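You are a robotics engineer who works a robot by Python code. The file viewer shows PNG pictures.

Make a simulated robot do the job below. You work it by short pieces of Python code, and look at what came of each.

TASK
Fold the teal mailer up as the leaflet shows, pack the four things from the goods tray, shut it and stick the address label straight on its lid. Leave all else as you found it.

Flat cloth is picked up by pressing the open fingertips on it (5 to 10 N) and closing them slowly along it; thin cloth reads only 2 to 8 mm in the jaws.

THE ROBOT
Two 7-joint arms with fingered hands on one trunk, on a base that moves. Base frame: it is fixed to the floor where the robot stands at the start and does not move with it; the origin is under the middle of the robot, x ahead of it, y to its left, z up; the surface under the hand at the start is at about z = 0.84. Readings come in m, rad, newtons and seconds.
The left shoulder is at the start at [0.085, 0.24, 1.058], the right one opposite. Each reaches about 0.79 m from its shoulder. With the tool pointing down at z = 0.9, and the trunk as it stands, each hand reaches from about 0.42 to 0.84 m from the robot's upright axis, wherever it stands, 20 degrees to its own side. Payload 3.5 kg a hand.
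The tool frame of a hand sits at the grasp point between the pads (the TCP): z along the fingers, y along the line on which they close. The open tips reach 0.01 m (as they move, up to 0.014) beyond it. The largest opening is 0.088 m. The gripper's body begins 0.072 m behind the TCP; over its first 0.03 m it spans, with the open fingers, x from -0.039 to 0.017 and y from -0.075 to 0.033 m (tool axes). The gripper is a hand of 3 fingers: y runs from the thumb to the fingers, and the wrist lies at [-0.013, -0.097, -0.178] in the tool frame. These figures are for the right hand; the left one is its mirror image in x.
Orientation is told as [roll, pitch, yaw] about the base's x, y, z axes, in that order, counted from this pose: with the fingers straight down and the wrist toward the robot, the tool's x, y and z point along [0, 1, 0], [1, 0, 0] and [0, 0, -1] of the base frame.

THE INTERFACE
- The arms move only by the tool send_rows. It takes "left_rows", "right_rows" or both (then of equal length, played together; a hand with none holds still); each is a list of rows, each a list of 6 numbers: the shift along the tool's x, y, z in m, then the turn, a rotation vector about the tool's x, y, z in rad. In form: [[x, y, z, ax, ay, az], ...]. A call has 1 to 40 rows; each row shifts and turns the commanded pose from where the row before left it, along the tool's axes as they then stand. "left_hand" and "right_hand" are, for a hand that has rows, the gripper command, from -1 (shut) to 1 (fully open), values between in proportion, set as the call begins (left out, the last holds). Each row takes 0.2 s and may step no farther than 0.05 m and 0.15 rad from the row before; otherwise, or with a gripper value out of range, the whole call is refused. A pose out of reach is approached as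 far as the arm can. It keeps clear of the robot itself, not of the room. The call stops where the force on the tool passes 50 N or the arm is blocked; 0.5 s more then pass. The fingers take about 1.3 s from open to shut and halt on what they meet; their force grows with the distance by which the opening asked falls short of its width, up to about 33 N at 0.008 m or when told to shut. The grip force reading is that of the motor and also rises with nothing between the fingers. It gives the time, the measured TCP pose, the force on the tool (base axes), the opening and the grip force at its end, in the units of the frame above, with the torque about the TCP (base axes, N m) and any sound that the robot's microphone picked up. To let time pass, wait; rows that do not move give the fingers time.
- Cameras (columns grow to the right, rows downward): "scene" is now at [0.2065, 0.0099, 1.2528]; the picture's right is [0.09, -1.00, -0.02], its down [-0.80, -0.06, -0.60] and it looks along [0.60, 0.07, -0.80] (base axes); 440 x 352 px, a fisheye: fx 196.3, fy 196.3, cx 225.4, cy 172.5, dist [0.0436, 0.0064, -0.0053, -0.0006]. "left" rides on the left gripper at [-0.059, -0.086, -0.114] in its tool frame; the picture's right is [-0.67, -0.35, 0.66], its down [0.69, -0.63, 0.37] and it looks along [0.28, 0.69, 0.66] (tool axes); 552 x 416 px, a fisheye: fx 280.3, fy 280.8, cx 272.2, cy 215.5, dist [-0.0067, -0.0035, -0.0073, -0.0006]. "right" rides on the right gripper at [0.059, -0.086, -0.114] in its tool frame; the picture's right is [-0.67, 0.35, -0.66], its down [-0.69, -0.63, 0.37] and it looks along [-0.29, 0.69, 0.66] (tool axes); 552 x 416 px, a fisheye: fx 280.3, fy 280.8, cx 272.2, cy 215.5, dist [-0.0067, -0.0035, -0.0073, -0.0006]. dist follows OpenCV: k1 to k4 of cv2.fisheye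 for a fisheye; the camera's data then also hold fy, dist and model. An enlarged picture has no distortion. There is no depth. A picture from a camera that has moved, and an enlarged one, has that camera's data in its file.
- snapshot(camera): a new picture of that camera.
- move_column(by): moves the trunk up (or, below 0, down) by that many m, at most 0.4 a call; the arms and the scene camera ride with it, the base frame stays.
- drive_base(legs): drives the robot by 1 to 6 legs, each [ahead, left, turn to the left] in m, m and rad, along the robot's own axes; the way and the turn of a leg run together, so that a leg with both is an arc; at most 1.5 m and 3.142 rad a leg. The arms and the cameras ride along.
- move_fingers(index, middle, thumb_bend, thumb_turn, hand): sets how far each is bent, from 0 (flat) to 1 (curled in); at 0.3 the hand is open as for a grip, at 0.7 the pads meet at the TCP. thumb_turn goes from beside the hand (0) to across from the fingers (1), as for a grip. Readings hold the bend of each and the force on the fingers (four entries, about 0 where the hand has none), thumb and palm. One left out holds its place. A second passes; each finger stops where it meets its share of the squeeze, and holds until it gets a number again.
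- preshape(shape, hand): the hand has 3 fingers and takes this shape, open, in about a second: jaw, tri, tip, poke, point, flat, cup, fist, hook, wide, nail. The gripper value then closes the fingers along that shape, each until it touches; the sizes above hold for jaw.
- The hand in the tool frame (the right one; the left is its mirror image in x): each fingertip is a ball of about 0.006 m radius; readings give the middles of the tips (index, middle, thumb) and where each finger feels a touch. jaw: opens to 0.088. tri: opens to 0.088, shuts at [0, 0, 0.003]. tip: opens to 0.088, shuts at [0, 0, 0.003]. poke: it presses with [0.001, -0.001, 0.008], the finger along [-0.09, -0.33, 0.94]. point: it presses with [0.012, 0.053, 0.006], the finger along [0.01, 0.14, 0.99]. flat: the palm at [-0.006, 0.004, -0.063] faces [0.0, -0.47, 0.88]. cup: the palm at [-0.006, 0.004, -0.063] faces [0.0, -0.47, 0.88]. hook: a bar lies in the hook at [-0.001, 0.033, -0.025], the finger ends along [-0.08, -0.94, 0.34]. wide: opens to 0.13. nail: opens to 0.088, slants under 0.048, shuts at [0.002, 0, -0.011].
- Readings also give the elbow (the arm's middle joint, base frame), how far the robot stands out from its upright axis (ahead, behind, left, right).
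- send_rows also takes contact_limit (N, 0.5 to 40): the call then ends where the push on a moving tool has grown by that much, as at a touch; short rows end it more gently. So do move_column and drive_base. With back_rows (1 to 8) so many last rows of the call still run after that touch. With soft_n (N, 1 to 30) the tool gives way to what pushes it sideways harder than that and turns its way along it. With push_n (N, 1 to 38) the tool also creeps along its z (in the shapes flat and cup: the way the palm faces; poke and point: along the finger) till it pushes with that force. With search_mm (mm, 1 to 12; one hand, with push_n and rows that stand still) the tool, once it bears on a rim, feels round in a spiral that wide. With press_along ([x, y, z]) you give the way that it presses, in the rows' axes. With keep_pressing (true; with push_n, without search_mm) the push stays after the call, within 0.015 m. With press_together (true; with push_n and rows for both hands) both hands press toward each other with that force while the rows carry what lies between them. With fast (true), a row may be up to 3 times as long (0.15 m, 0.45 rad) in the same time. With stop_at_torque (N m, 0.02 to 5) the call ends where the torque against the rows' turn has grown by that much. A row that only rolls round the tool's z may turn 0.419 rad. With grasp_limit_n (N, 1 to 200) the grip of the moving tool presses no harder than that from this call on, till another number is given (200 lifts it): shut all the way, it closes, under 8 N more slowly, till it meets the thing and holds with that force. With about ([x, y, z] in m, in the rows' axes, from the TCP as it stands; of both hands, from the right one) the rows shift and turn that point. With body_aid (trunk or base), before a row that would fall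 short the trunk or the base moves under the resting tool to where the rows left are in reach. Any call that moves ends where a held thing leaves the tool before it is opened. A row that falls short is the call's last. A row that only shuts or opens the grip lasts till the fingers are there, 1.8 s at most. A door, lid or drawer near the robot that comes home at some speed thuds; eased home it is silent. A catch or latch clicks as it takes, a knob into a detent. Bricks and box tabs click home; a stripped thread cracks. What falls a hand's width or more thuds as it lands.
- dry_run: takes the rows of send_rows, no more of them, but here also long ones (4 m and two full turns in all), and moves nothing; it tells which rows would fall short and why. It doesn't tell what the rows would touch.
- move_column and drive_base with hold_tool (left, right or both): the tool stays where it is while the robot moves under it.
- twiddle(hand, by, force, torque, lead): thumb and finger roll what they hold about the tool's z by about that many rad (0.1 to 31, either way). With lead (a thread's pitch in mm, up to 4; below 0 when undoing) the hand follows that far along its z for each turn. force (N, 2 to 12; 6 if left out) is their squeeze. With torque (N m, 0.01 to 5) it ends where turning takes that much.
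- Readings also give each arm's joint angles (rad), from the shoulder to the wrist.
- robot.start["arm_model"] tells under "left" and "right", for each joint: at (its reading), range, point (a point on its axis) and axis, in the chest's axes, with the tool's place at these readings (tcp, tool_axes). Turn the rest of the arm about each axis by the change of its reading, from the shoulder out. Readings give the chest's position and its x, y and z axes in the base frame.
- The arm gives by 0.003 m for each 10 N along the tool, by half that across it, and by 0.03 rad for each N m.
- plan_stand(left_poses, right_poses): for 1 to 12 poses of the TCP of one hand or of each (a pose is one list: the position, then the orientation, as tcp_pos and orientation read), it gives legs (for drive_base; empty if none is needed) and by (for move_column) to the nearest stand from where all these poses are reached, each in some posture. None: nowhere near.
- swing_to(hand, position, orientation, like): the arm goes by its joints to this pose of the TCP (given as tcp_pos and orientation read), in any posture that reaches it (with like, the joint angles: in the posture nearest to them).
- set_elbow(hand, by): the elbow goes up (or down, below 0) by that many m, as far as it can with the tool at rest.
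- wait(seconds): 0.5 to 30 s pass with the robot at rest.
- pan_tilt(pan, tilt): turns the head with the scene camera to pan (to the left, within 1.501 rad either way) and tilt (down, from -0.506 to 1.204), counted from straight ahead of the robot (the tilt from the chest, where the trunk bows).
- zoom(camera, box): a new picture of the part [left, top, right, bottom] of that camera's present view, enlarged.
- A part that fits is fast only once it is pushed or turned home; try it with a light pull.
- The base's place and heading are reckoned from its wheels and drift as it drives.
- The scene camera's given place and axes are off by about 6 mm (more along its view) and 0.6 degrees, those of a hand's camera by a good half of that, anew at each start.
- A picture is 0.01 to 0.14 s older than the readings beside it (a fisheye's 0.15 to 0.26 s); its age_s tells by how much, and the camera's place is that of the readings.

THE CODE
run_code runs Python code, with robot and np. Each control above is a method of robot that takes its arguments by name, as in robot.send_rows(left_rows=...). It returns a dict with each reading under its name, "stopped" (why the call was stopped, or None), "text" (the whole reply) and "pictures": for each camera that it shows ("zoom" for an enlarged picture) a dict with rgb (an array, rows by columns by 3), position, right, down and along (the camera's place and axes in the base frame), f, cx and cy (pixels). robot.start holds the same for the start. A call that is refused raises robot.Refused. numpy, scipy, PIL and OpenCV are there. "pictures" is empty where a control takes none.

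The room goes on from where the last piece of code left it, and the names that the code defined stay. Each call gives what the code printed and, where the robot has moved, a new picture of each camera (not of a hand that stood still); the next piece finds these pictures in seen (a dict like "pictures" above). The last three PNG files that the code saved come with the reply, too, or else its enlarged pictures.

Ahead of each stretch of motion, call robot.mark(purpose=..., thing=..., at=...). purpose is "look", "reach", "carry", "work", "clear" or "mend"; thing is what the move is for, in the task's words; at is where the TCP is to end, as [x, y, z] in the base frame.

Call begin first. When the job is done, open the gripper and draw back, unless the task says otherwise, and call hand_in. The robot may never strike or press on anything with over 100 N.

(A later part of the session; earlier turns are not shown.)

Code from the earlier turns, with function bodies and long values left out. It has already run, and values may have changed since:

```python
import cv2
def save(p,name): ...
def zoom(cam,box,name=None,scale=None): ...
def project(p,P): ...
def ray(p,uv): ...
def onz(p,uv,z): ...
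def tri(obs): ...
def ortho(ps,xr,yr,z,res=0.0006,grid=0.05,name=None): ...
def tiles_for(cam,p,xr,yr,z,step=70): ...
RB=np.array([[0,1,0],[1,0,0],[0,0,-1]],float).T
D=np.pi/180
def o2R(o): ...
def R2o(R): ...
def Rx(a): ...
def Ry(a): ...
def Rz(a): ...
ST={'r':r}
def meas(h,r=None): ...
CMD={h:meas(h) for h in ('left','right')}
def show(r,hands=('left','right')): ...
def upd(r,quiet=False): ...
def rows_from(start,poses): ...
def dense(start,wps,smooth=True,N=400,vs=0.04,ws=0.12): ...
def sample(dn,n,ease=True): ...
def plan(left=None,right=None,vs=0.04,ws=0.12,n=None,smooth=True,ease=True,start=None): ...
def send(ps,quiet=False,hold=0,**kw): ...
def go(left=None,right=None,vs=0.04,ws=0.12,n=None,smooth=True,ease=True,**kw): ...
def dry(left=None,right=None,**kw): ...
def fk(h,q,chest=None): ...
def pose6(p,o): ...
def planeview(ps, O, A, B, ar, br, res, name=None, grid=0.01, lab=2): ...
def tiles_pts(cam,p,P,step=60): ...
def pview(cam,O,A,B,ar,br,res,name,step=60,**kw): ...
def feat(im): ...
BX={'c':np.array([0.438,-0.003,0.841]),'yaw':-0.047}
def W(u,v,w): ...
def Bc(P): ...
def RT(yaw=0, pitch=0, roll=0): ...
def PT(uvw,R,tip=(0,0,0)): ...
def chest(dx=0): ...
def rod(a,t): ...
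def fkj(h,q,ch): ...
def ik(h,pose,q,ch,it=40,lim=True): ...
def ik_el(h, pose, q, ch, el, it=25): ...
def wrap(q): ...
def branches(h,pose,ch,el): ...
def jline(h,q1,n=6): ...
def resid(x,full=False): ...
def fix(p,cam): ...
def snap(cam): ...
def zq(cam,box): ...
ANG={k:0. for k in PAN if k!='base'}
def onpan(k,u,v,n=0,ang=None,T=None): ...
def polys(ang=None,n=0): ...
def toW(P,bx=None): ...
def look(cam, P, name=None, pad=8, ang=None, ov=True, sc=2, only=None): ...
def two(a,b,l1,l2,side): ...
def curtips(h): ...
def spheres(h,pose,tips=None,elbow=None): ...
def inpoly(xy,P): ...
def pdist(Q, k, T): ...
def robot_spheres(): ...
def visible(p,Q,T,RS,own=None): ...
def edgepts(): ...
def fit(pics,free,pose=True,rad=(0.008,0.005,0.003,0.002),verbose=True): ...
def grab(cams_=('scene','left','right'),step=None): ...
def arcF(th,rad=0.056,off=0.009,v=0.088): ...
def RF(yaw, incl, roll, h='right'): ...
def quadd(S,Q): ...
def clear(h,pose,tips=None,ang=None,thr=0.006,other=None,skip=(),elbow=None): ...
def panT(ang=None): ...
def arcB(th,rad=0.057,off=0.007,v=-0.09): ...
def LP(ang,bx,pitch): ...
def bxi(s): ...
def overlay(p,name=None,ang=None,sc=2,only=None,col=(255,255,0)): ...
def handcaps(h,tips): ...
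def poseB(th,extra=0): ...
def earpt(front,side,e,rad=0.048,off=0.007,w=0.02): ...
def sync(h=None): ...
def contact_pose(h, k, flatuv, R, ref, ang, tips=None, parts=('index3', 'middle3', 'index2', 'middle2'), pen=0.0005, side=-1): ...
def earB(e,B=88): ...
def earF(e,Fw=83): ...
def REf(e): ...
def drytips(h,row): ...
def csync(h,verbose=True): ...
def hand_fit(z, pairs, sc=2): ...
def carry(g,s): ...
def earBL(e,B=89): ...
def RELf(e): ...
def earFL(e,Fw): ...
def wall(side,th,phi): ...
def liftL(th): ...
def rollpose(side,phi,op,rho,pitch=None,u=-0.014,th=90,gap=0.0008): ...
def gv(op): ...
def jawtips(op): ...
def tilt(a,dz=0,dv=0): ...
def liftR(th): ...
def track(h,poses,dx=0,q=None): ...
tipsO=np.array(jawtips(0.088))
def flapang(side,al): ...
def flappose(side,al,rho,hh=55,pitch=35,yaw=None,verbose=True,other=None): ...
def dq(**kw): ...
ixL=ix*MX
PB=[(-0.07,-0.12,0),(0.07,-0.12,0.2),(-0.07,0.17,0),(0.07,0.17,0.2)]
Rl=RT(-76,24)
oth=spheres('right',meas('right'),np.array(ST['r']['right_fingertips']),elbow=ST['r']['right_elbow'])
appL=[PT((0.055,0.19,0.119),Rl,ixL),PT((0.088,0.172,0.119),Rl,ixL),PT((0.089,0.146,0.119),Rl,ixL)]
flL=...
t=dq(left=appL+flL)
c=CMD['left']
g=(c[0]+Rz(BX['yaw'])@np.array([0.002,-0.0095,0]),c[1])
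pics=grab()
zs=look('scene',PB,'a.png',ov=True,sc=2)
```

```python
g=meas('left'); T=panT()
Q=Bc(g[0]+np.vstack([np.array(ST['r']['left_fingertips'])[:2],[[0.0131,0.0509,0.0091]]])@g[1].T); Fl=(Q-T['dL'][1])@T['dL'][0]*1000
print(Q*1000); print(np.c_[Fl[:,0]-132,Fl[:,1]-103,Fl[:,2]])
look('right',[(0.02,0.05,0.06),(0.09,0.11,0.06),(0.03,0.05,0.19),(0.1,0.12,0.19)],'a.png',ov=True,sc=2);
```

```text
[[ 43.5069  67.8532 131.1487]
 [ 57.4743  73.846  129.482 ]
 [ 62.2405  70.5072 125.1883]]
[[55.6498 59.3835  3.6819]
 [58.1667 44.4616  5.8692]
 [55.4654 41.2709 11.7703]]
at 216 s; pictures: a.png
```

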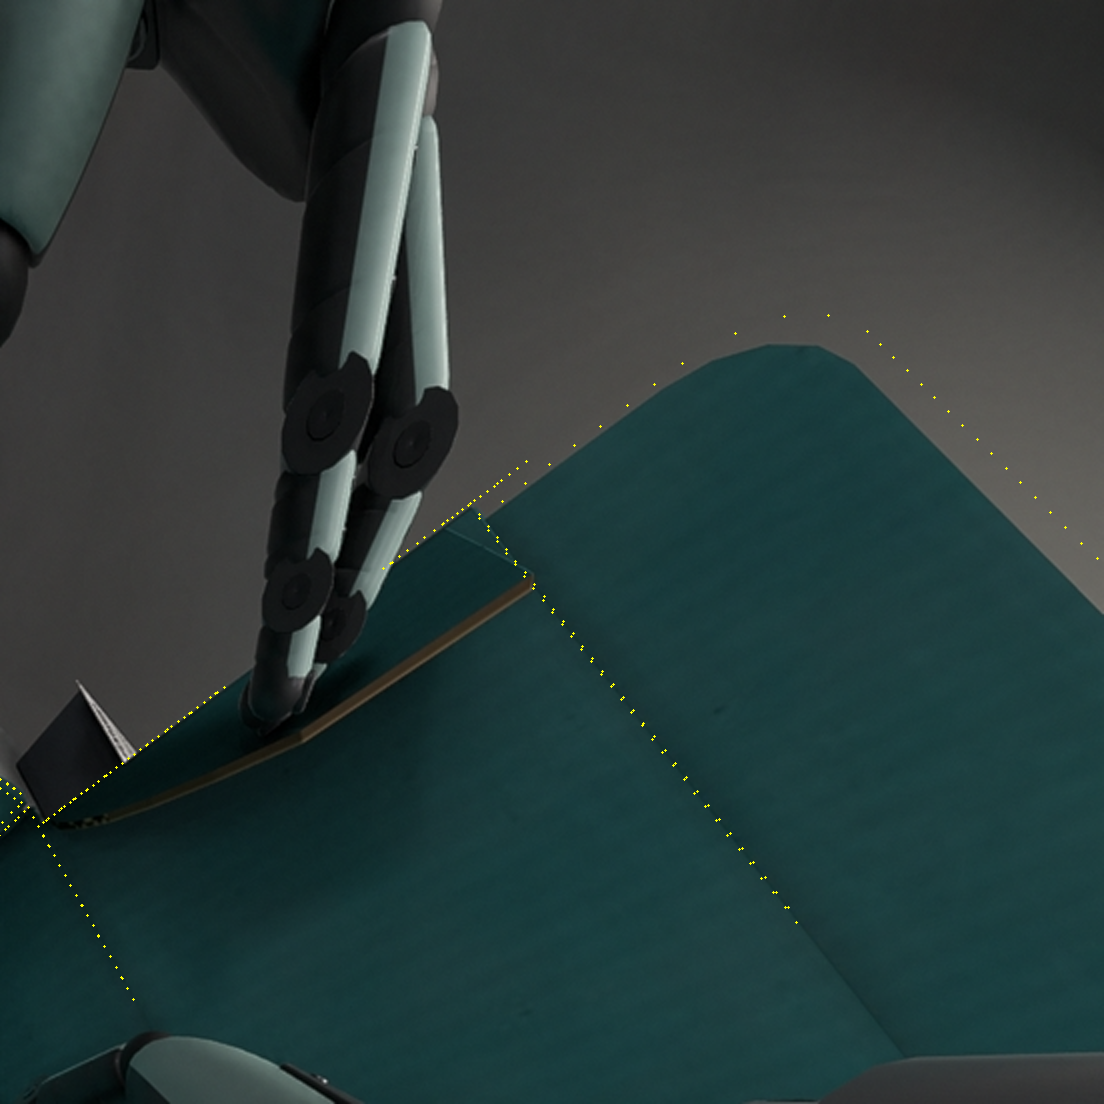

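```python
zr=look('right',[(0.02,0.05,0.06),(0.09,0.11,0.06),(0.03,0.05,0.19),(0.1,0.12,0.19)])
def pix(z,P,sc=2): return (project(z,toW(np.array(P)))+0.5)*sc-0.5
for al in (122,130,135,140,145,150):
    T=panT({'dL':al}); print(al,np.round(pix(zs,onpan('dL',236,159,T=T))),np.round(pix(zs,onpan('dL',190,159,T=T))),np.round(pix(zr,onpan('dL',236,159,T=T))),np.round(pix(zr,onpan('dL',190,159,T=T))))
```

```text
122 [325. 171.] [338. 275.] [526. 463.] [276. 650.]
130 [345. 168.] [357. 272.] [531. 513.] [287. 688.]
135 [357. 166.] [368. 269.] [531. 544.] [292. 711.]
140 [369. 164.] [379. 266.] [530. 574.] [296. 733.]
145 [380. 161.] [389. 263.] [527. 602.] [300. 754.]
150 [389. 158.] [399. 260.] [522. 628.] [302. 773.]
at 216 s; pictures: 1389_zoom.png
```

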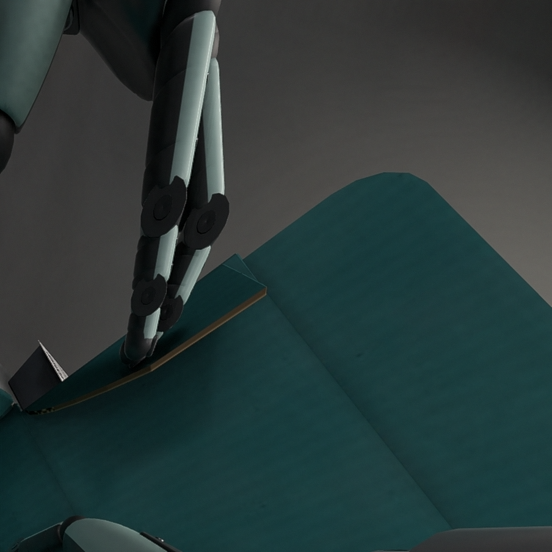

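```python
ANG.update({'dL':141})
csync('left',False)
backL=[PT((0.030,0.095,0.125),RT(-66,30),ixL),PT((0.016,0.125,0.122),RT(-68,27),ixL),PT((0.005,0.165,0.118),RT(-66,22),ixL)]
print(dq(left=backL))
robot.mark(purpose='clear',thing='left dust flap of the lid',at=backL[-1][0].tolist())
r=go(left=backL,vs=0.018)
ANG.update({'dL':98,'B':87,'lid':-1})
pics=grab(); fit(pics,['F','B','lid','dR','dL','tuck'],rad=(0.007,0.005,0.003,0.002))
zs=look('scene',PB,'a.png',ov=True,sc=2)
p=snap('scene'); TT=tiles_for('scene',p,(0.24,0.53),(-0.66,-0.25),0.86,step=45); SN=p
ortho([p]+TT,(0.2,0.56),(-0.68,-0.22),0.86,res=0.0004,name='b.png');
```

```text
every row is in reach
t 218.1 stopped None
  left p [0.3749 0.2808 0.9431] o [  0.3 -22.5 -74.1] F [-0.4, -0.1, -0.9] T [-0.03, 0.02, 0.01] op 0.0862 gf 0.1 ff [0.1, 0.0, 0.0, 0.0, 0.1, 0.0] q [ 0.56  1.2   0.04  1.8   2.52 -1.52 -0.41]
  >> right_touch: [[0.0072, 0.0247, 0.0037], -, -]
  >> left joints allow a turn about the tool's z of: [0.524, -2.443]
fit c [0.3541 0.0727 0.8416] yaw -8.65 {'F': (np.float64(87.5), 139), 'B': (np.float64(80.8), 42), 'lid': (np.float64(2.2), 0), 'dR': (np.float64(88.4), 74), 'dL': (np.float64(96.6), 103), 'tuck': (np.float64(2.9), 106)} n 812 inl 0.82
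at 218 s; pictures: scene, left, a.png, b.png
```

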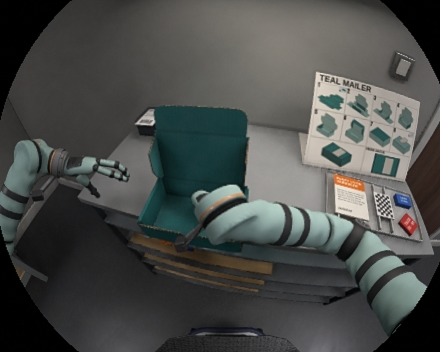

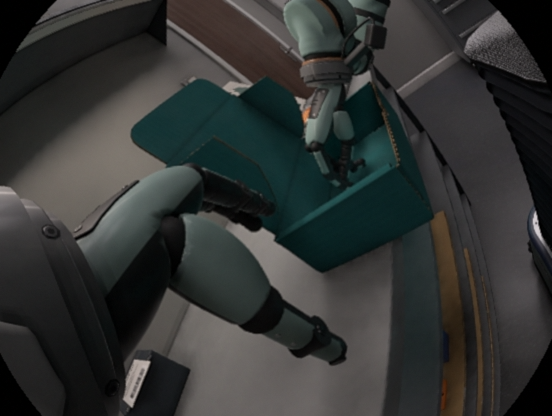

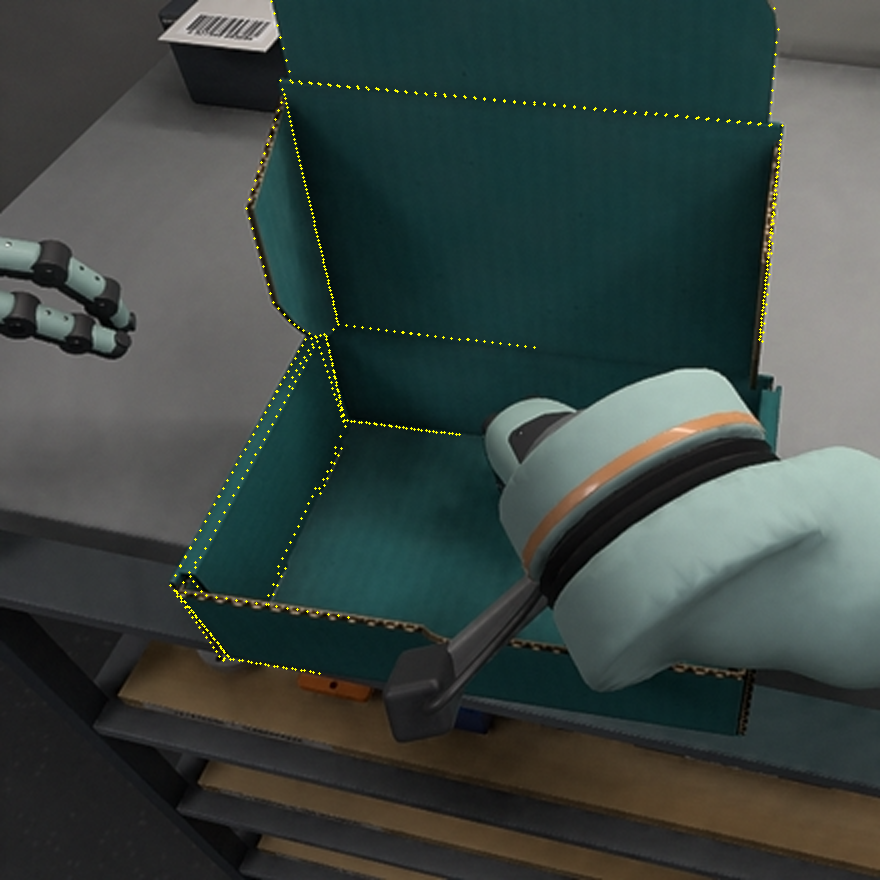

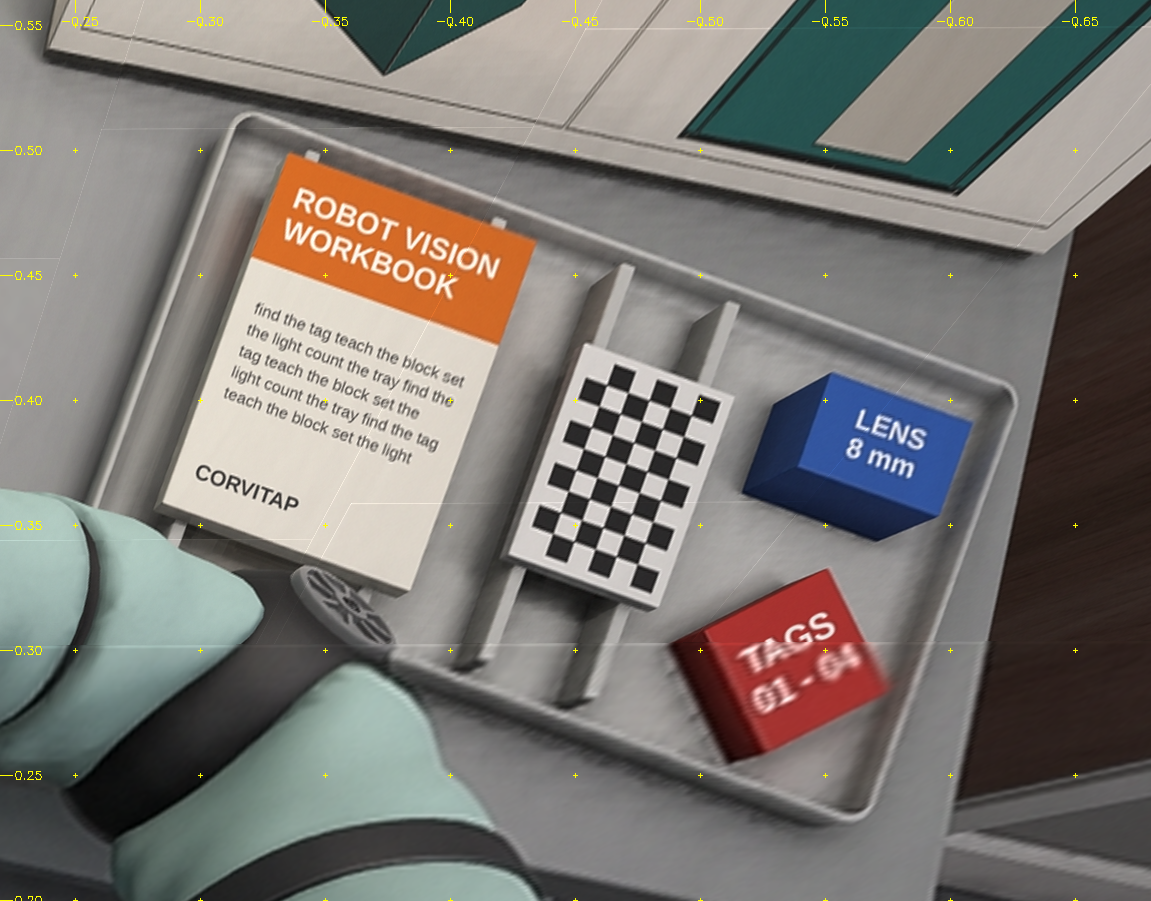

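```python
csync('right',False); c=CMD['right']; print(Bc(c[0])*1000)
Rp=RT(4,0)
p1=(c[0]+[0,0,0.016],RT(24,2)); p2=PT((0.002,-0.002,0.020),Rp); p3=PT((0.069,-0.004,0.020),RT(2,0))
print(clear('right',p2,tipsO,thr=0.012), '|', clear('right',PT((0.007,-0.002,0.020),Rp),tipsO,thr=0.012))
print(dq(right=[p1,p2,p3]))
robot.mark(purpose='work',thing='push the mailer back onto the table',at=p3[0].tolist())
r=go(right=[p1,p2],n=7,right_hand=1)
r=go(right=[p3],vs=0.012)
BX['c']=BX['c']+Rz(BX['yaw'])@np.array([0.062,-0.002,0])
pics=grab(); fit(pics,['F','B','lid'],rad=(0.012,0.008,0.005,0.003,0.002))
zs=look('scene',PB,'a.png',ov=True,sc=2)
```

```text
[  5.7202 -11.293    1.7117]
thumb1/F 9, middle3/B 9, thumb2/F 10, middle3/base 11, index2/B 12 | middle3/B 5, index2/B 7, index3/B 7, middle2/B 8, middle3/base 11
every row is in reach
t 220.3 stopped None
  right p [0.3547 0.0695 0.8618] o [ 0.1 -0.2 -4.4] F [0.5, 0.1, 0.3] T [-0.03, 0.0, 0.0] op 0.0809 gf 0.1 ff [0.0, 0.1, 0.1, 0.1, 0.0, 0.0] q [ 1.42  0.27 -1.04  1.87  1.61 -2.6   2.64]
  >> right joints allow a turn about the tool's z of: [0.175, -3.142]
t 222.2 stopped None
  right p [0.421  0.0568 0.8619] o [ 0.1  0.  -6.5] F [0.0, -1.3, -0.1] T [0.0, 0.02, -0.04] op 0.0808 gf 0.0 ff [0.0, 0.3, 0.0, 0.0, 0.0, 0.1] q [ 1.43  0.31 -0.98  1.68  1.4  -2.33  2.3 ]
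  >> right joints allow a turn about the tool's z of: [0.873, -2.967]
fit c [0.4127 0.0585 0.8416] yaw -5.67 {'F': (np.float64(87.8), 154), 'B': (np.float64(79.0), 35), 'lid': (np.float64(4.8), 0)} n 648 inl 0.78
at 226 s; pictures: scene, right, a.png
```

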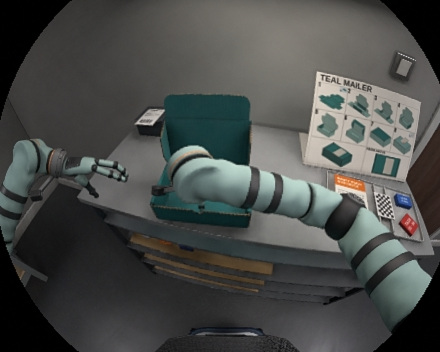

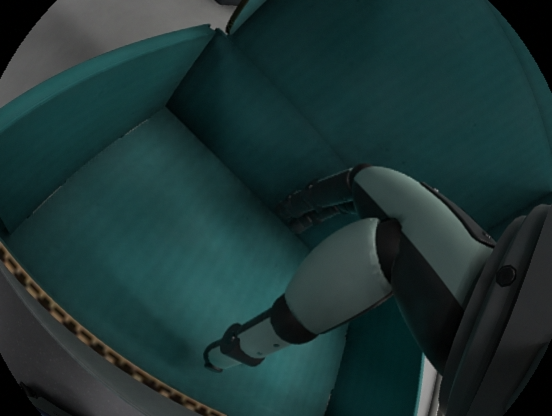

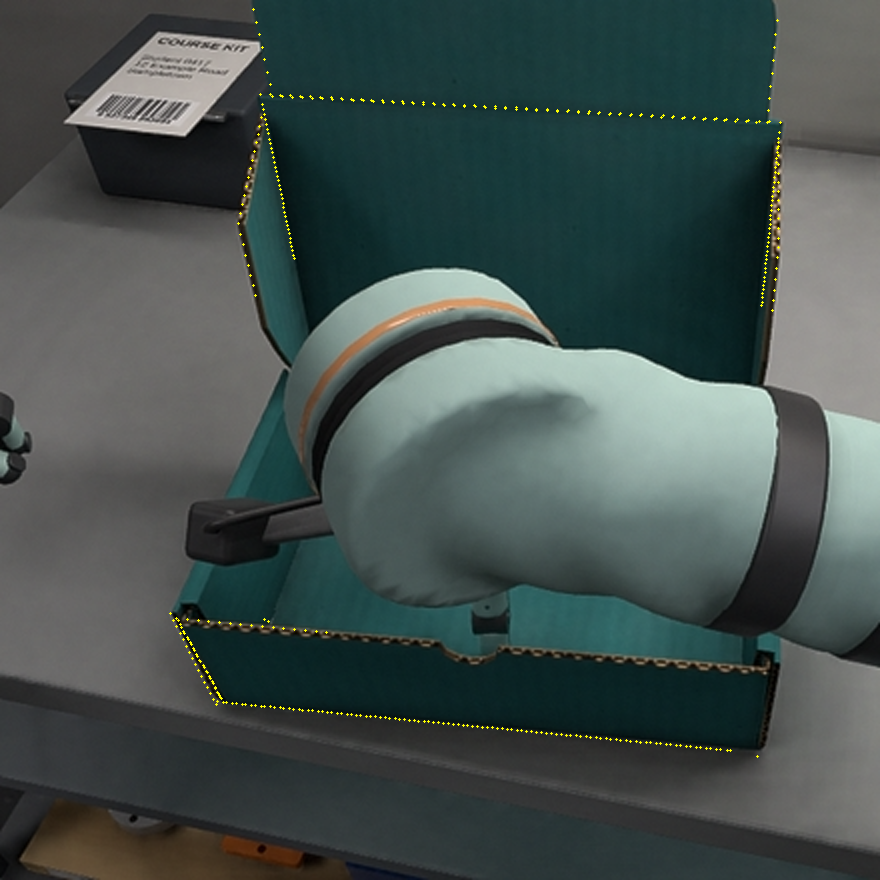

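```python
ANG.update({'B':80.5,'lid':2.5})
def RW(yaw,pitch=0,roll=0): return Rz(yaw*D)@Ry(-pitch*D)@Rx(roll*D)@RB
csync('right',False); c=CMD['right']
hovA=(np.array([0.385,-0.355,0.965]),RW(70))
way=[PT((0.003,-0.002,0.04),RT(2,0)),PT((-0.012,-0.012,0.085),RT(12,0)),PT((-0.058,-0.085,0.112),RT(38,-4)),PT((-0.045,-0.22,0.128),RT(62,-4)),hovA]
ps=plan(right=way,vs=0.042)
for i,g in enumerate(ps['right']):
    s=clear('right',g,tipsO,thr=0.012)
    if s: print(i,np.round(Bc(g[0])*1000),s)
t=dq(right=way,vs=0.042); print(t,len(ps['right']))
if 'short' not in t:
    robot.mark(purpose='reach',thing='workbook',at=hovA[0].tolist())
    r=send(ps)
    r=upd(robot.preshape(shape='wide',hand='right')); print(r['right_fingertips'])
    pR=snap('right'); TRa=tiles_for('right',pR,(0.28,0.53),(-0.52,-0.25),0.862,step=100); RA=[pR]+TRa
    ortho(RA,(0.2,0.56),(-0.68,-0.22),0.86,res=0.0004,name='a.png')
```

```text
0 [ 2. -2. 43.] thumb1/F 10, thumb2/F 11
1 [-8. -8. 76.] thumb2/F 9
every row is in reach 16
t 232.3 stopped None
  right p [ 0.3851 -0.354   0.9629] o [ 0.1  0.1 70.2] F [-0.2, 0.0, -0.1] T [0.03, 0.0, -0.02] op 0.0809 gf 0.0 ff [0.0, 0.1, 0.0, 0.0, 0.0, 0.0] q [ 0.8   1.06  0.2   1.67  2.55 -2.38  0.2 ]
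  >> right joints allow a turn about the tool's z of: [2.269, -0.349]
  off right [ 0.0001  0.001  -0.0021] 0.005
t 233.3 stopped None
  left p [0.376  0.2792 0.9429] o [  0.2 -22.3 -74.1] F [0.8, -0.2, 0.3] T [0.01, 0.01, -0.01] op 0.0862 gf 0.0 ff [0.0, 0.1, 0.1, 0.0, 0.1, 0.0] q [ 0.56  1.2   0.04  1.81  2.52 -1.52 -0.41]
  right p [ 0.385  -0.3539  0.963 ] o [ 0.1  0.  70.2] F [0.4, 0.5, 0.3] T [-0.01, 0.01, -0.02] op 0.1272 gf 0.1 ff [0.0, 0.0, 0.0, 0.0, 0.0, 0.0] q [ 0.8   1.06  0.2   1.67  2.55 -2.38  0.2 ]
[[0.006, 0.0712, -0.0121], [-0.0098, 0.0705, -0.0105], [0.0, -0.0698, -0.0128]]
at 233 s; pictures: scene, right, a.png
```

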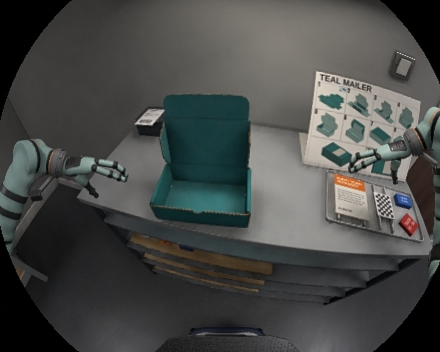

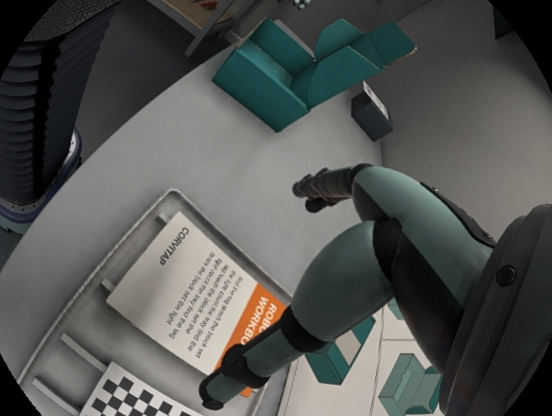

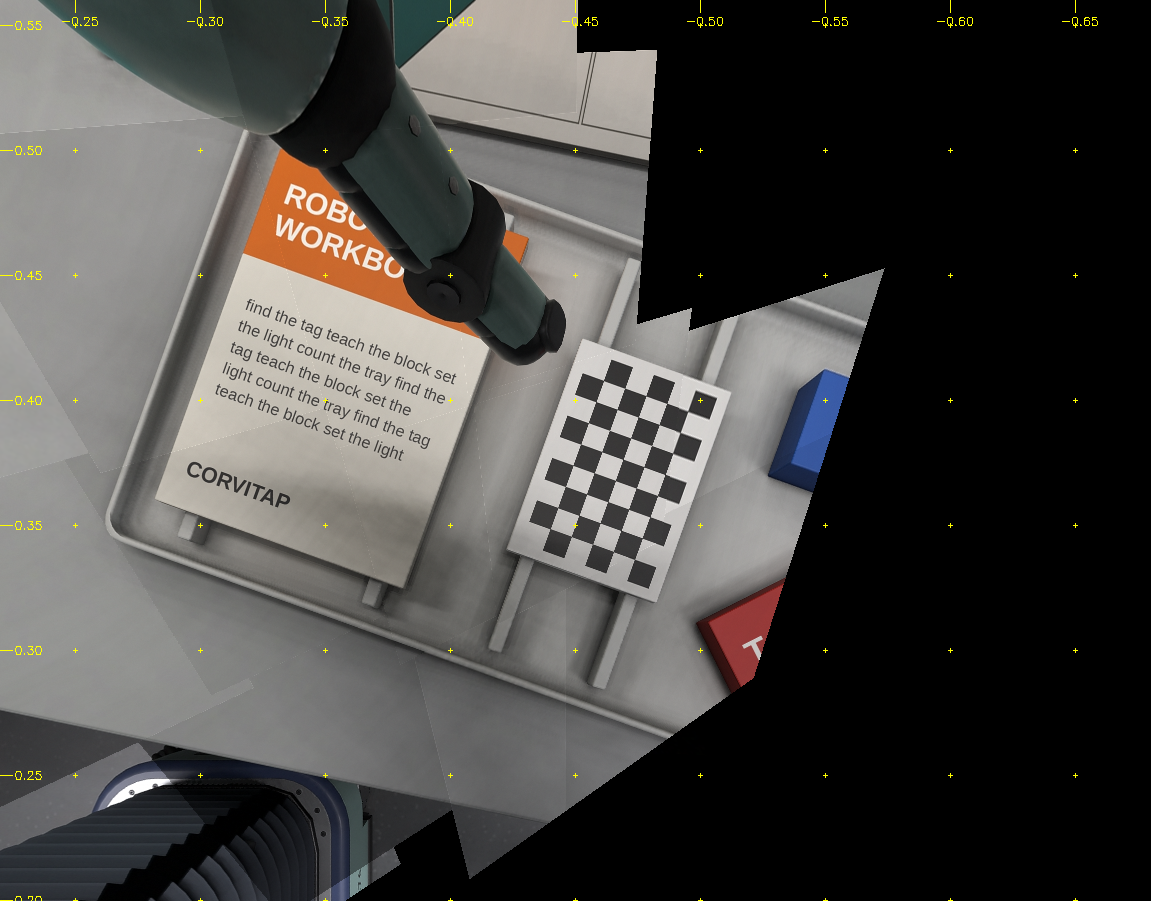

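```python
p=snap('scene'); SA=[p]+tiles_for('scene',p,(0.22,0.54),(-0.66,-0.24),0.86,step=45)
ortho(SA,(0.2,0.56),(-0.68,-0.22),0.86,res=0.0004,name='a.png');
oA=ortho(RA,(0.28,0.50),(-0.56,-0.26),0.86,res=0.00025,name='b.png',grid=0.02)
oS=ortho(SA,(0.28,0.50),(-0.56,-0.26),0.86,res=0.00025,name='c.png',grid=0.02)
print(pR['position'],p['position'])
```

```text
[ 0.3033 -0.4129  1.076 ] [0.1105 0.0011 1.2613]
at 233 s; pictures: a.png, b.png, c.png
```

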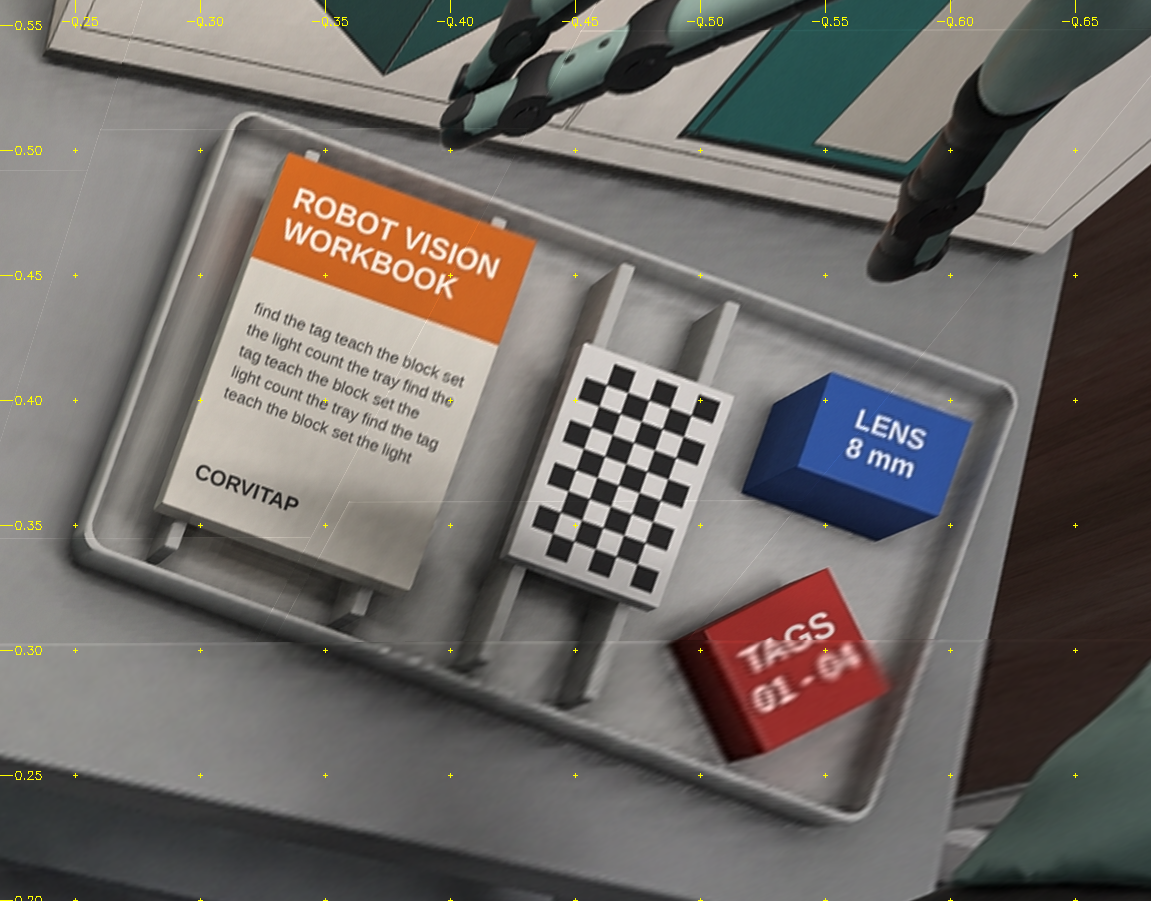

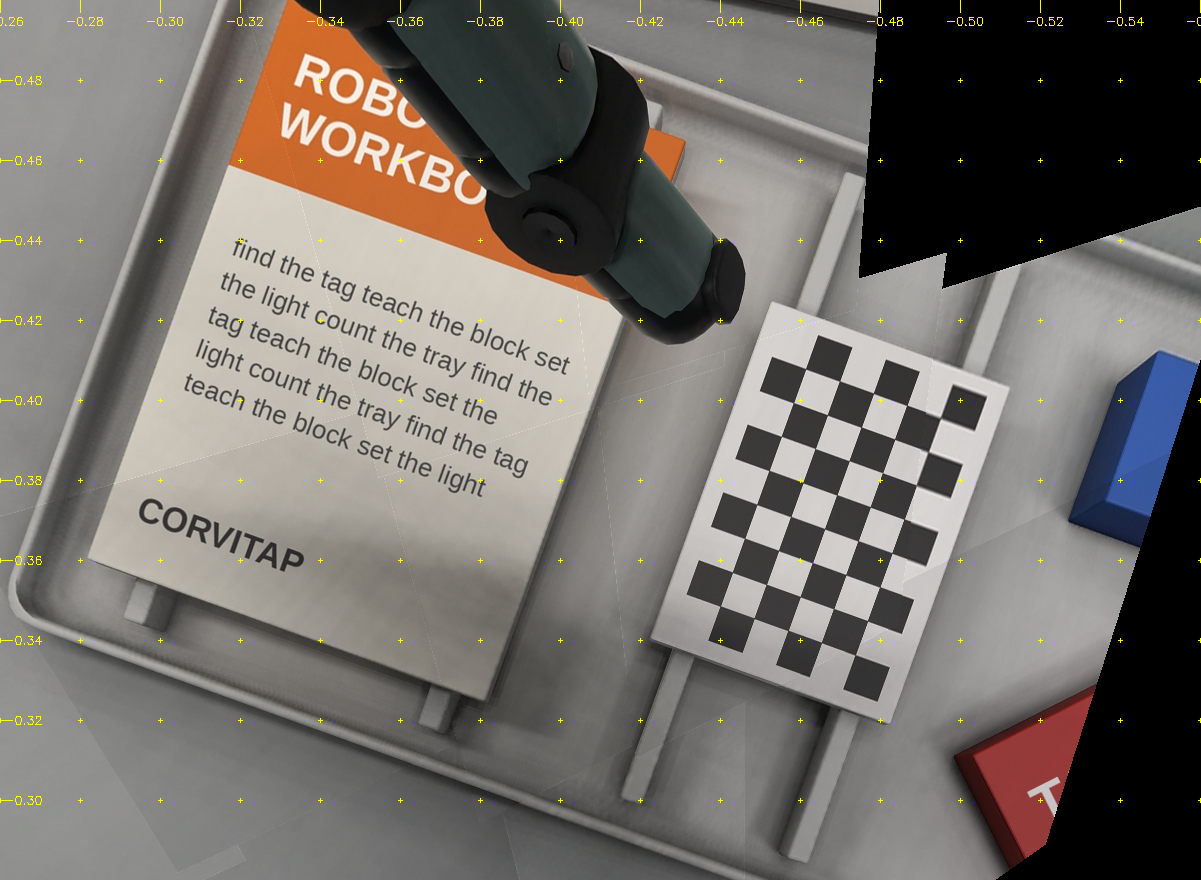

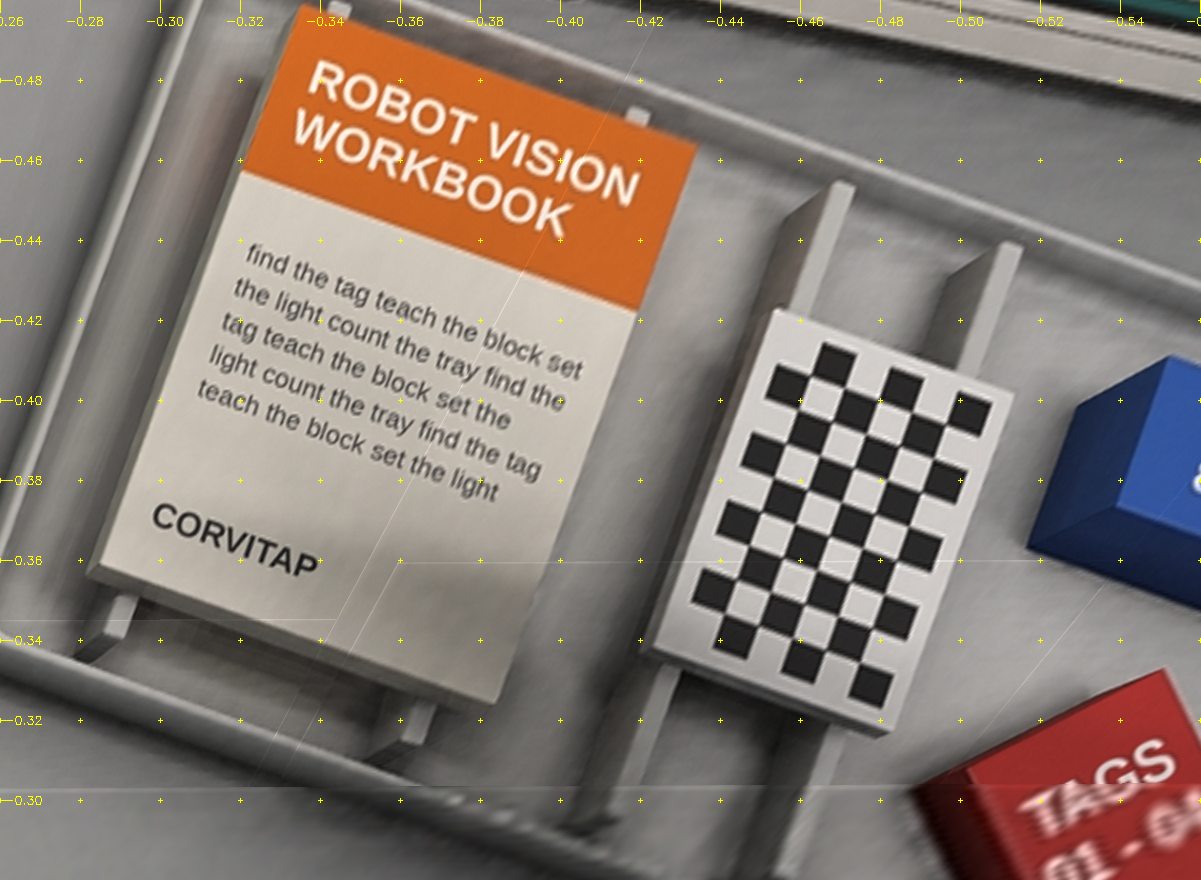

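```python
def op_(px,x1=0.50,y1=-0.26,res=0.00025,z=0.86): return np.array([x1-px[1]*res,y1-px[0]*res,z])
def tri2(obs):
    A=np.zeros((3,3));b=np.zeros(3);Ms=[]
    for o,P in obs:
        d=(P-o)/np.linalg.norm(P-o); M=np.eye(3)-np.outer(d,d); A+=M; b+=M@o; Ms.append((o,M))
    X=np.linalg.solve(A,b); return X,[np.linalg.norm(M@(X-o)) for o,M in Ms]
oR_,oS_=RA[0]['position'],SA[0]['position']
pts={'book nl':((88,559),(101,563)),'book nr':((484,700),(497,702)),'book fr':((684,141),(697,146)),'book ol':((229,164),(241,170)),
'plate fl':((772,302),(780,309)),'plate fr':((1009,386),(1013,394)),'plate nl':((651,637),(654,646)),'plate nr':((890,721),(893,731)),
'lens tnl':((1106,501),(1117,504)),'lens tfl':((1160,351),(1170,355)),'lens bnl':((1069,521),(1027,548)),'tags t':((972,754),(966,765)),'tags b':((954,757),(913,790)),'rib':((854,175),(845,184))}
X={}
for k,(a_,b_) in pts.items():
    X[k],e=tri2([(oR_,op_(a_)),(oS_,op_(b_))]); print(k,np.round(X[k],4),'miss %.1f'%(2000*e[0]))
print(np.linalg.norm(X['book nl']-X['book nr']),np.linalg.norm(X['book fr']-X['book nr']),np.linalg.norm(X['plate nl']-X['plate nr']),np.linalg.norm(X['plate fl']-X['plate nl']))
def height(top,bot,cam,ztop,**k):
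    T_=cam+(op_(top,**k)-cam)*(ztop-cam[2])/(0.86-cam[2]); d=op_(bot,**k)-cam; s=(T_[:2]-cam[:2])@d[:2]/(d[:2]@d[:2]); return ztop-(cam[2]+s*d[2])
print('book t',height((101,563),(87,577),oS_,0.862),'plate t',height((654,646),(641,654),oS_,0.861),'lens',height((1117,504),(1027,548),oS_,0.866),'tags',height((966,765),(913,790),oS_,0.858))
```

```text
book nl [ 0.3588 -0.2837  0.8622] miss 1.7
book nr [ 0.324  -0.3817  0.8625] miss 1.6
book fr [ 0.4612 -0.4307  0.8636] miss 1.3
book ol [ 0.4564 -0.3186  0.8624] miss 1.5
plate fl [ 0.4221 -0.4527  0.8623] miss 1.9
plate fr [ 0.4019 -0.5119  0.8611] miss 2.1
plate nl [ 0.3396 -0.4232  0.8601] miss 2.3
plate nr [ 0.3187 -0.4833  0.8594] miss 2.6
lens tnl [ 0.373  -0.5352  0.8629] miss 1.8
lens tfl [ 0.4097 -0.548   0.8633] miss 1.7
lens bnl [ 0.3733 -0.5354  0.8453] miss 2.1
tags t [ 0.3109 -0.5047  0.857 ] miss 1.7
tags b [ 0.3102 -0.5047  0.8458] miss 2.4
rib [ 0.4568 -0.4741  0.8579] miss 1.6
0.10397739487386323 0.145770443524864 0.06368876785591383 0.0876554673990189
book t 0.00526619368624337 plate t 0.0031893354331670176 lens 0.01718427280669632 tags 0.011214925170325407
at 233 s; pictures: none, as the robot has not moved
```

```python
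csync('right')
def gw(op): return float(2*op/0.13-1)
gB=(np.array([0.4113,-0.3572,0.8570]),RW(70.4))
way=[(gB[0]+[-0.002,0,0.035],gB[1]),gB]
print(dq(right=way))
robot.mark(purpose='reach',thing='workbook',at=gB[0].tolist())
r=go(right=way,vs=0.022,right_hand=gw(0.119),grasp_limit_n=14)
g=meas('right'); print(g[0]+np.array(r['right_fingertips'])@g[1].T, r['right_fingertips'])
p=snap('right'); save(cv2.resize(p['rgb'],None,fx=2,fy=2,interpolation=cv2.INTER_CUBIC),'a.png')
def lookW(cam,P,name,pad=6,sc=2):
    return look(cam,Bc(np.array(P,float)),name,pad=pad,ov=False,sc=sc)
lookW('scene',[(0.35,-0.27,0.85),(0.47,-0.27,0.85),(0.35,-0.44,0.88),(0.47,-0.44,0.88)],'b.png');
```

```text
right cmd shift [-0.     -0.0008 -0.0015] rot [-0.0001 -0.0003  0.0001] vs measured [-0.     -0.0019  0.0005]
every row is in reach
t 235.1 stopped None
  right p [ 0.4109 -0.3564  0.8581] o [ 0.1  0.  70.2] F [1.2, -0.4, -1.2] T [-0.01, 0.05, 0.01] op 0.1203 gf 0.2 ff [0.0, 0.0, 0.0, 0.0, 0.0, 0.0] q [ 0.71  0.78  0.27  1.58  2.24 -2.41 -0.02]
  >> right joints allow a turn about the tool's z of: [1.92, -0.873]
[[ 0.4281 -0.2935  0.8661]
 [ 0.4426 -0.2974  0.864 ]
 [ 0.3884 -0.4176  0.8658]] [[0.0051, 0.065, -0.008], [-0.0098, 0.0662, -0.0059], [0.0004, -0.0652, -0.0077]]
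at 235 s; pictures: scene, right, a.png, b.png
```

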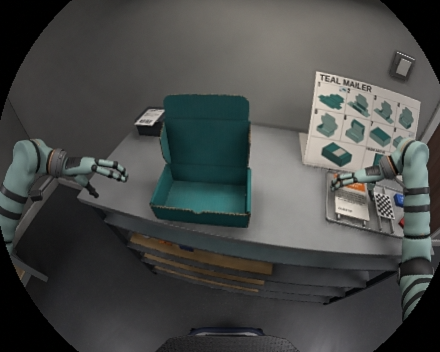

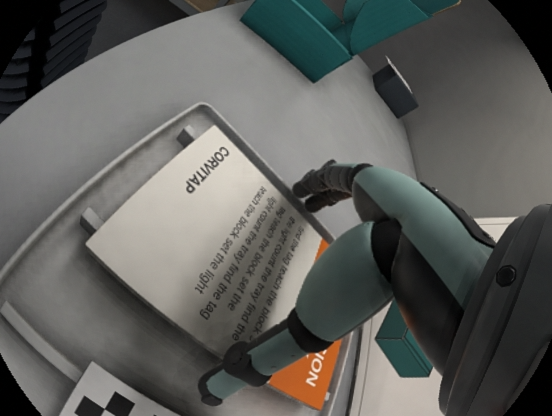

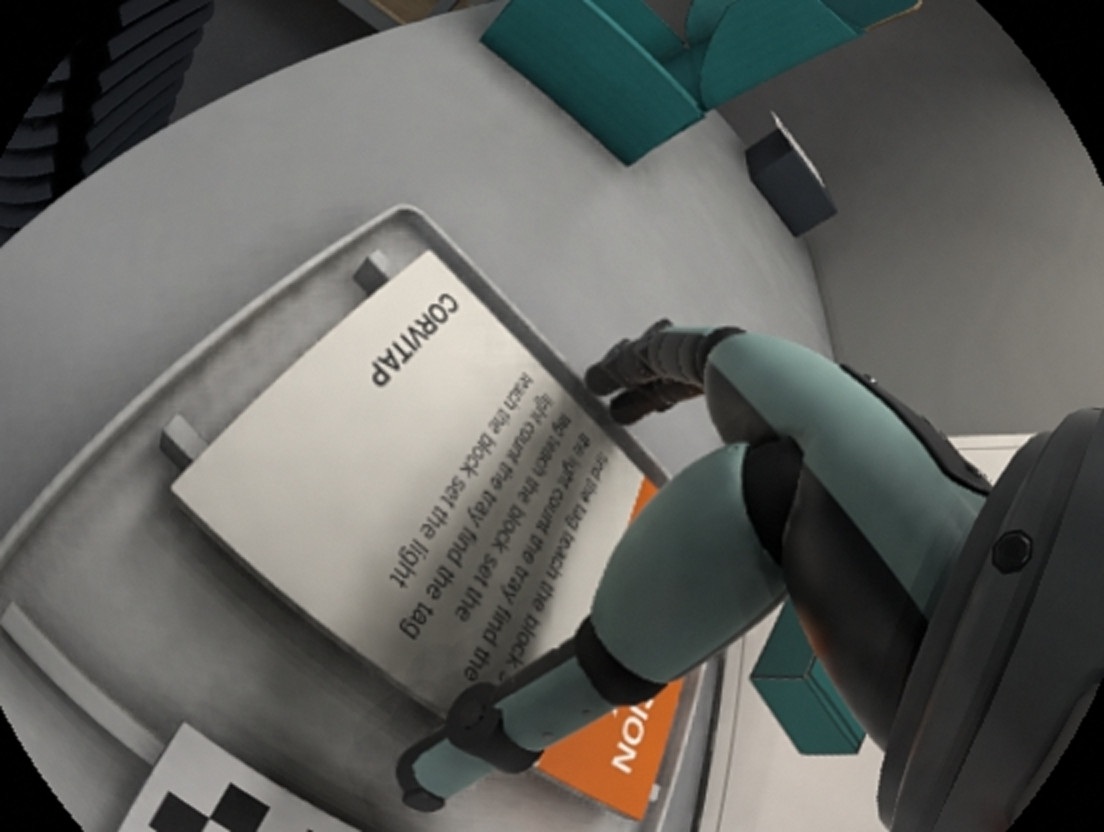

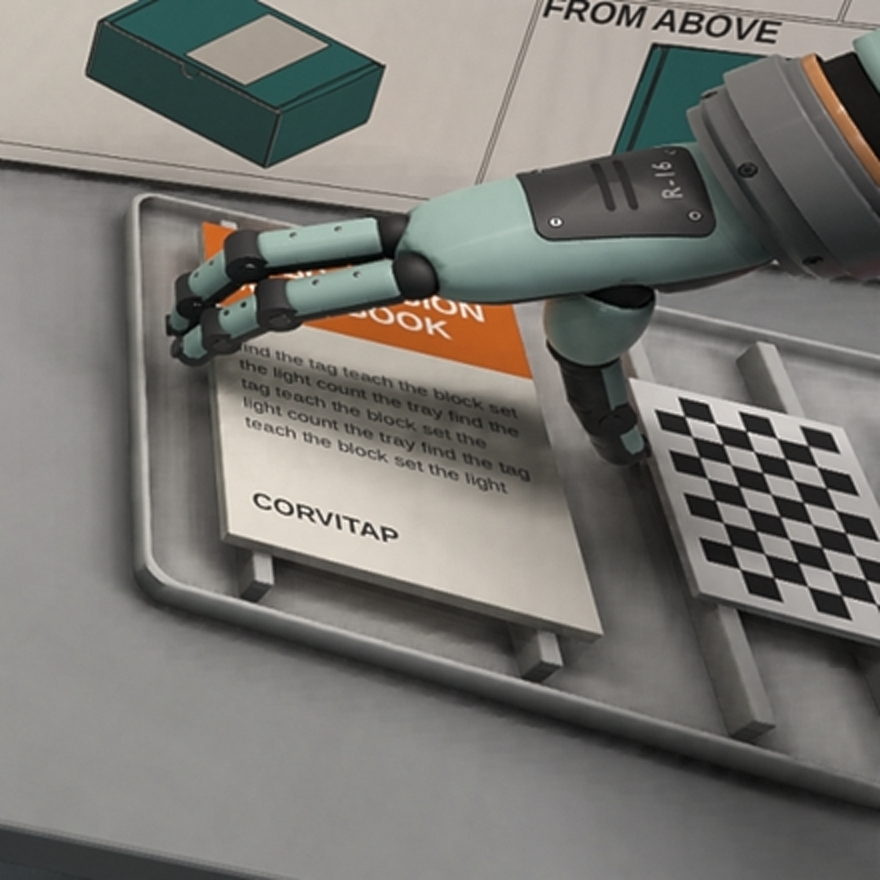

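```python
def upx(px,sc=2): return (np.array(px,float)+0.5)/sc-0.5
for k,a_,b_ in (('nl',(88,559),(430,250)),('nr',(484,700),(172,487)),('fr',(684,141),(641,821))):
    o,d=ray(p,upx(b_)); print(k,tri2([(oR_,op_(a_)),(o,o+d)]), onz(p,upx(b_),0.8625))
RB2=p
g=(gB[0]+[0,0,-0.0012],gB[1])
r=go(right=[g],n=1,hold=3,right_hand=-1,grasp_limit_n=14)
g=meas('right'); print(g[0]+np.array(r['right_fingertips'])@g[1].T)
```

```text
nl (array([ 0.3614, -0.2798,  0.8563]), [np.float64(0.00019090542115102156), np.float64(0.00019090542115108019)]) [ 0.3599 -0.2871  0.8625]
nr (array([ 0.3255, -0.3805,  0.8591]), [np.float64(0.0005707317440509486), np.float64(0.0005707317440509333)]) [ 0.3261 -0.3812  0.8625]
fr (array([ 0.4705, -0.4312,  0.8524]), [np.float64(0.00043857559332314574), np.float64(0.00043857559332327346)]) [ 0.4583 -0.4293  0.8625]
t 236.4 stopped None
  right p [ 0.4099 -0.3556  0.856 ] o [ 0.1  0.  70.2] F [0.0, 0.4, 1.3] T [-0.08, 0.02, 0.02] op 0.1031 gf 14.1 ff [4.7, 3.6, 0.1, 0.1, 8.7, 0.0] q [ 0.71  0.78  0.27  1.58  2.24 -2.41 -0.02]
  >> right_touch: [[0.0051, 0.0509, -0.005], [-0.0093, 0.0513, 0.002], [0.001, -0.0537, -0.0051]]
  >> right joints allow a turn about the tool's z of: [4.014, -0.873]
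  off right [-0.0014  0.0016  0.0002] 0.004
[[ 0.4243 -0.3023  0.8583]
 [ 0.4368 -0.307   0.8548]
 [ 0.3897 -0.4096  0.8591]]
at 236 s; pictures: scene, right
```

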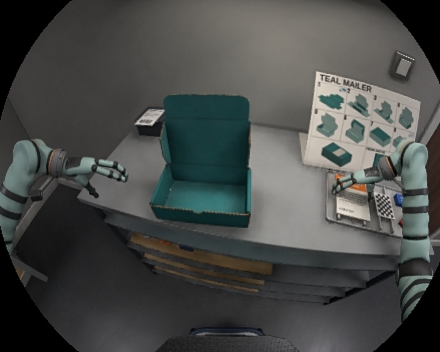

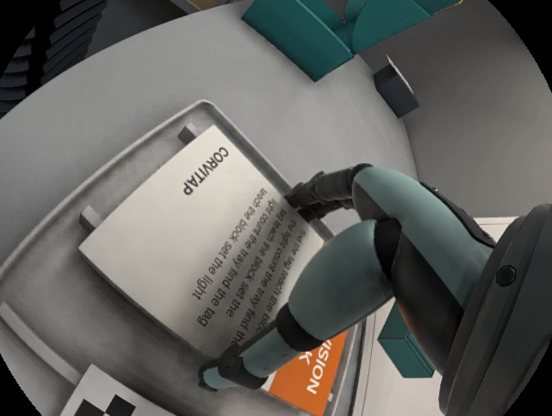

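```python
c=CMD['right']
up=(c[0]+[-0.006,0.004,0.045],c[1])
robot.mark(purpose='carry',thing='workbook',at=W(0,0,0.005).tolist())
r=go(right=[up],vs=0.014)
p=snap('right'); save(cv2.resize(p['rgb'],None,fx=2,fy=2,interpolation=cv2.INTER_CUBIC),'a.png')
zs=lookW('scene',[(0.32,-0.27,0.88),(0.50,-0.3,0.9),(0.30,-0.40,0.88),(0.47,-0.44,0.92)],'b.png');
pics=grab(('scene','left')); fit(pics,['F','B','lid','dR','dL'],rad=(0.004,0.003,0.002))
```

```text
t 237.8 stopped None
  right p [ 0.4061 -0.3519  0.9017] o [ 0.   0.  70.2] F [-0.4, 0.1, -0.9] T [-0.03, -0.03, -0.01] op 0.0974 gf 14.1 ff [7.5, 5.7, 0.0, 0.0, 12.9, 0.0] q [ 0.75  0.9   0.22  1.62  2.35 -2.37  0.07]
  >> right_touch: [[0.0043, 0.0499, -0.0026], [-0.0093, 0.0503, 0.0013], [-0.0001, -0.0554, -0.0029]]
  >> right joints allow a turn about the tool's z of: [2.269, -0.698]
fit c [0.4133 0.0573 0.8416] yaw -5.22 {'F': (np.float64(85.7), 154), 'B': (np.float64(80.3), 65), 'lid': (np.float64(3.6), 0), 'dR': (np.float64(88.5), 94), 'dL': (np.float64(96.1), 51)} n 879 inl 0.82
at 238 s; pictures: scene, right, a.png, b.png
```

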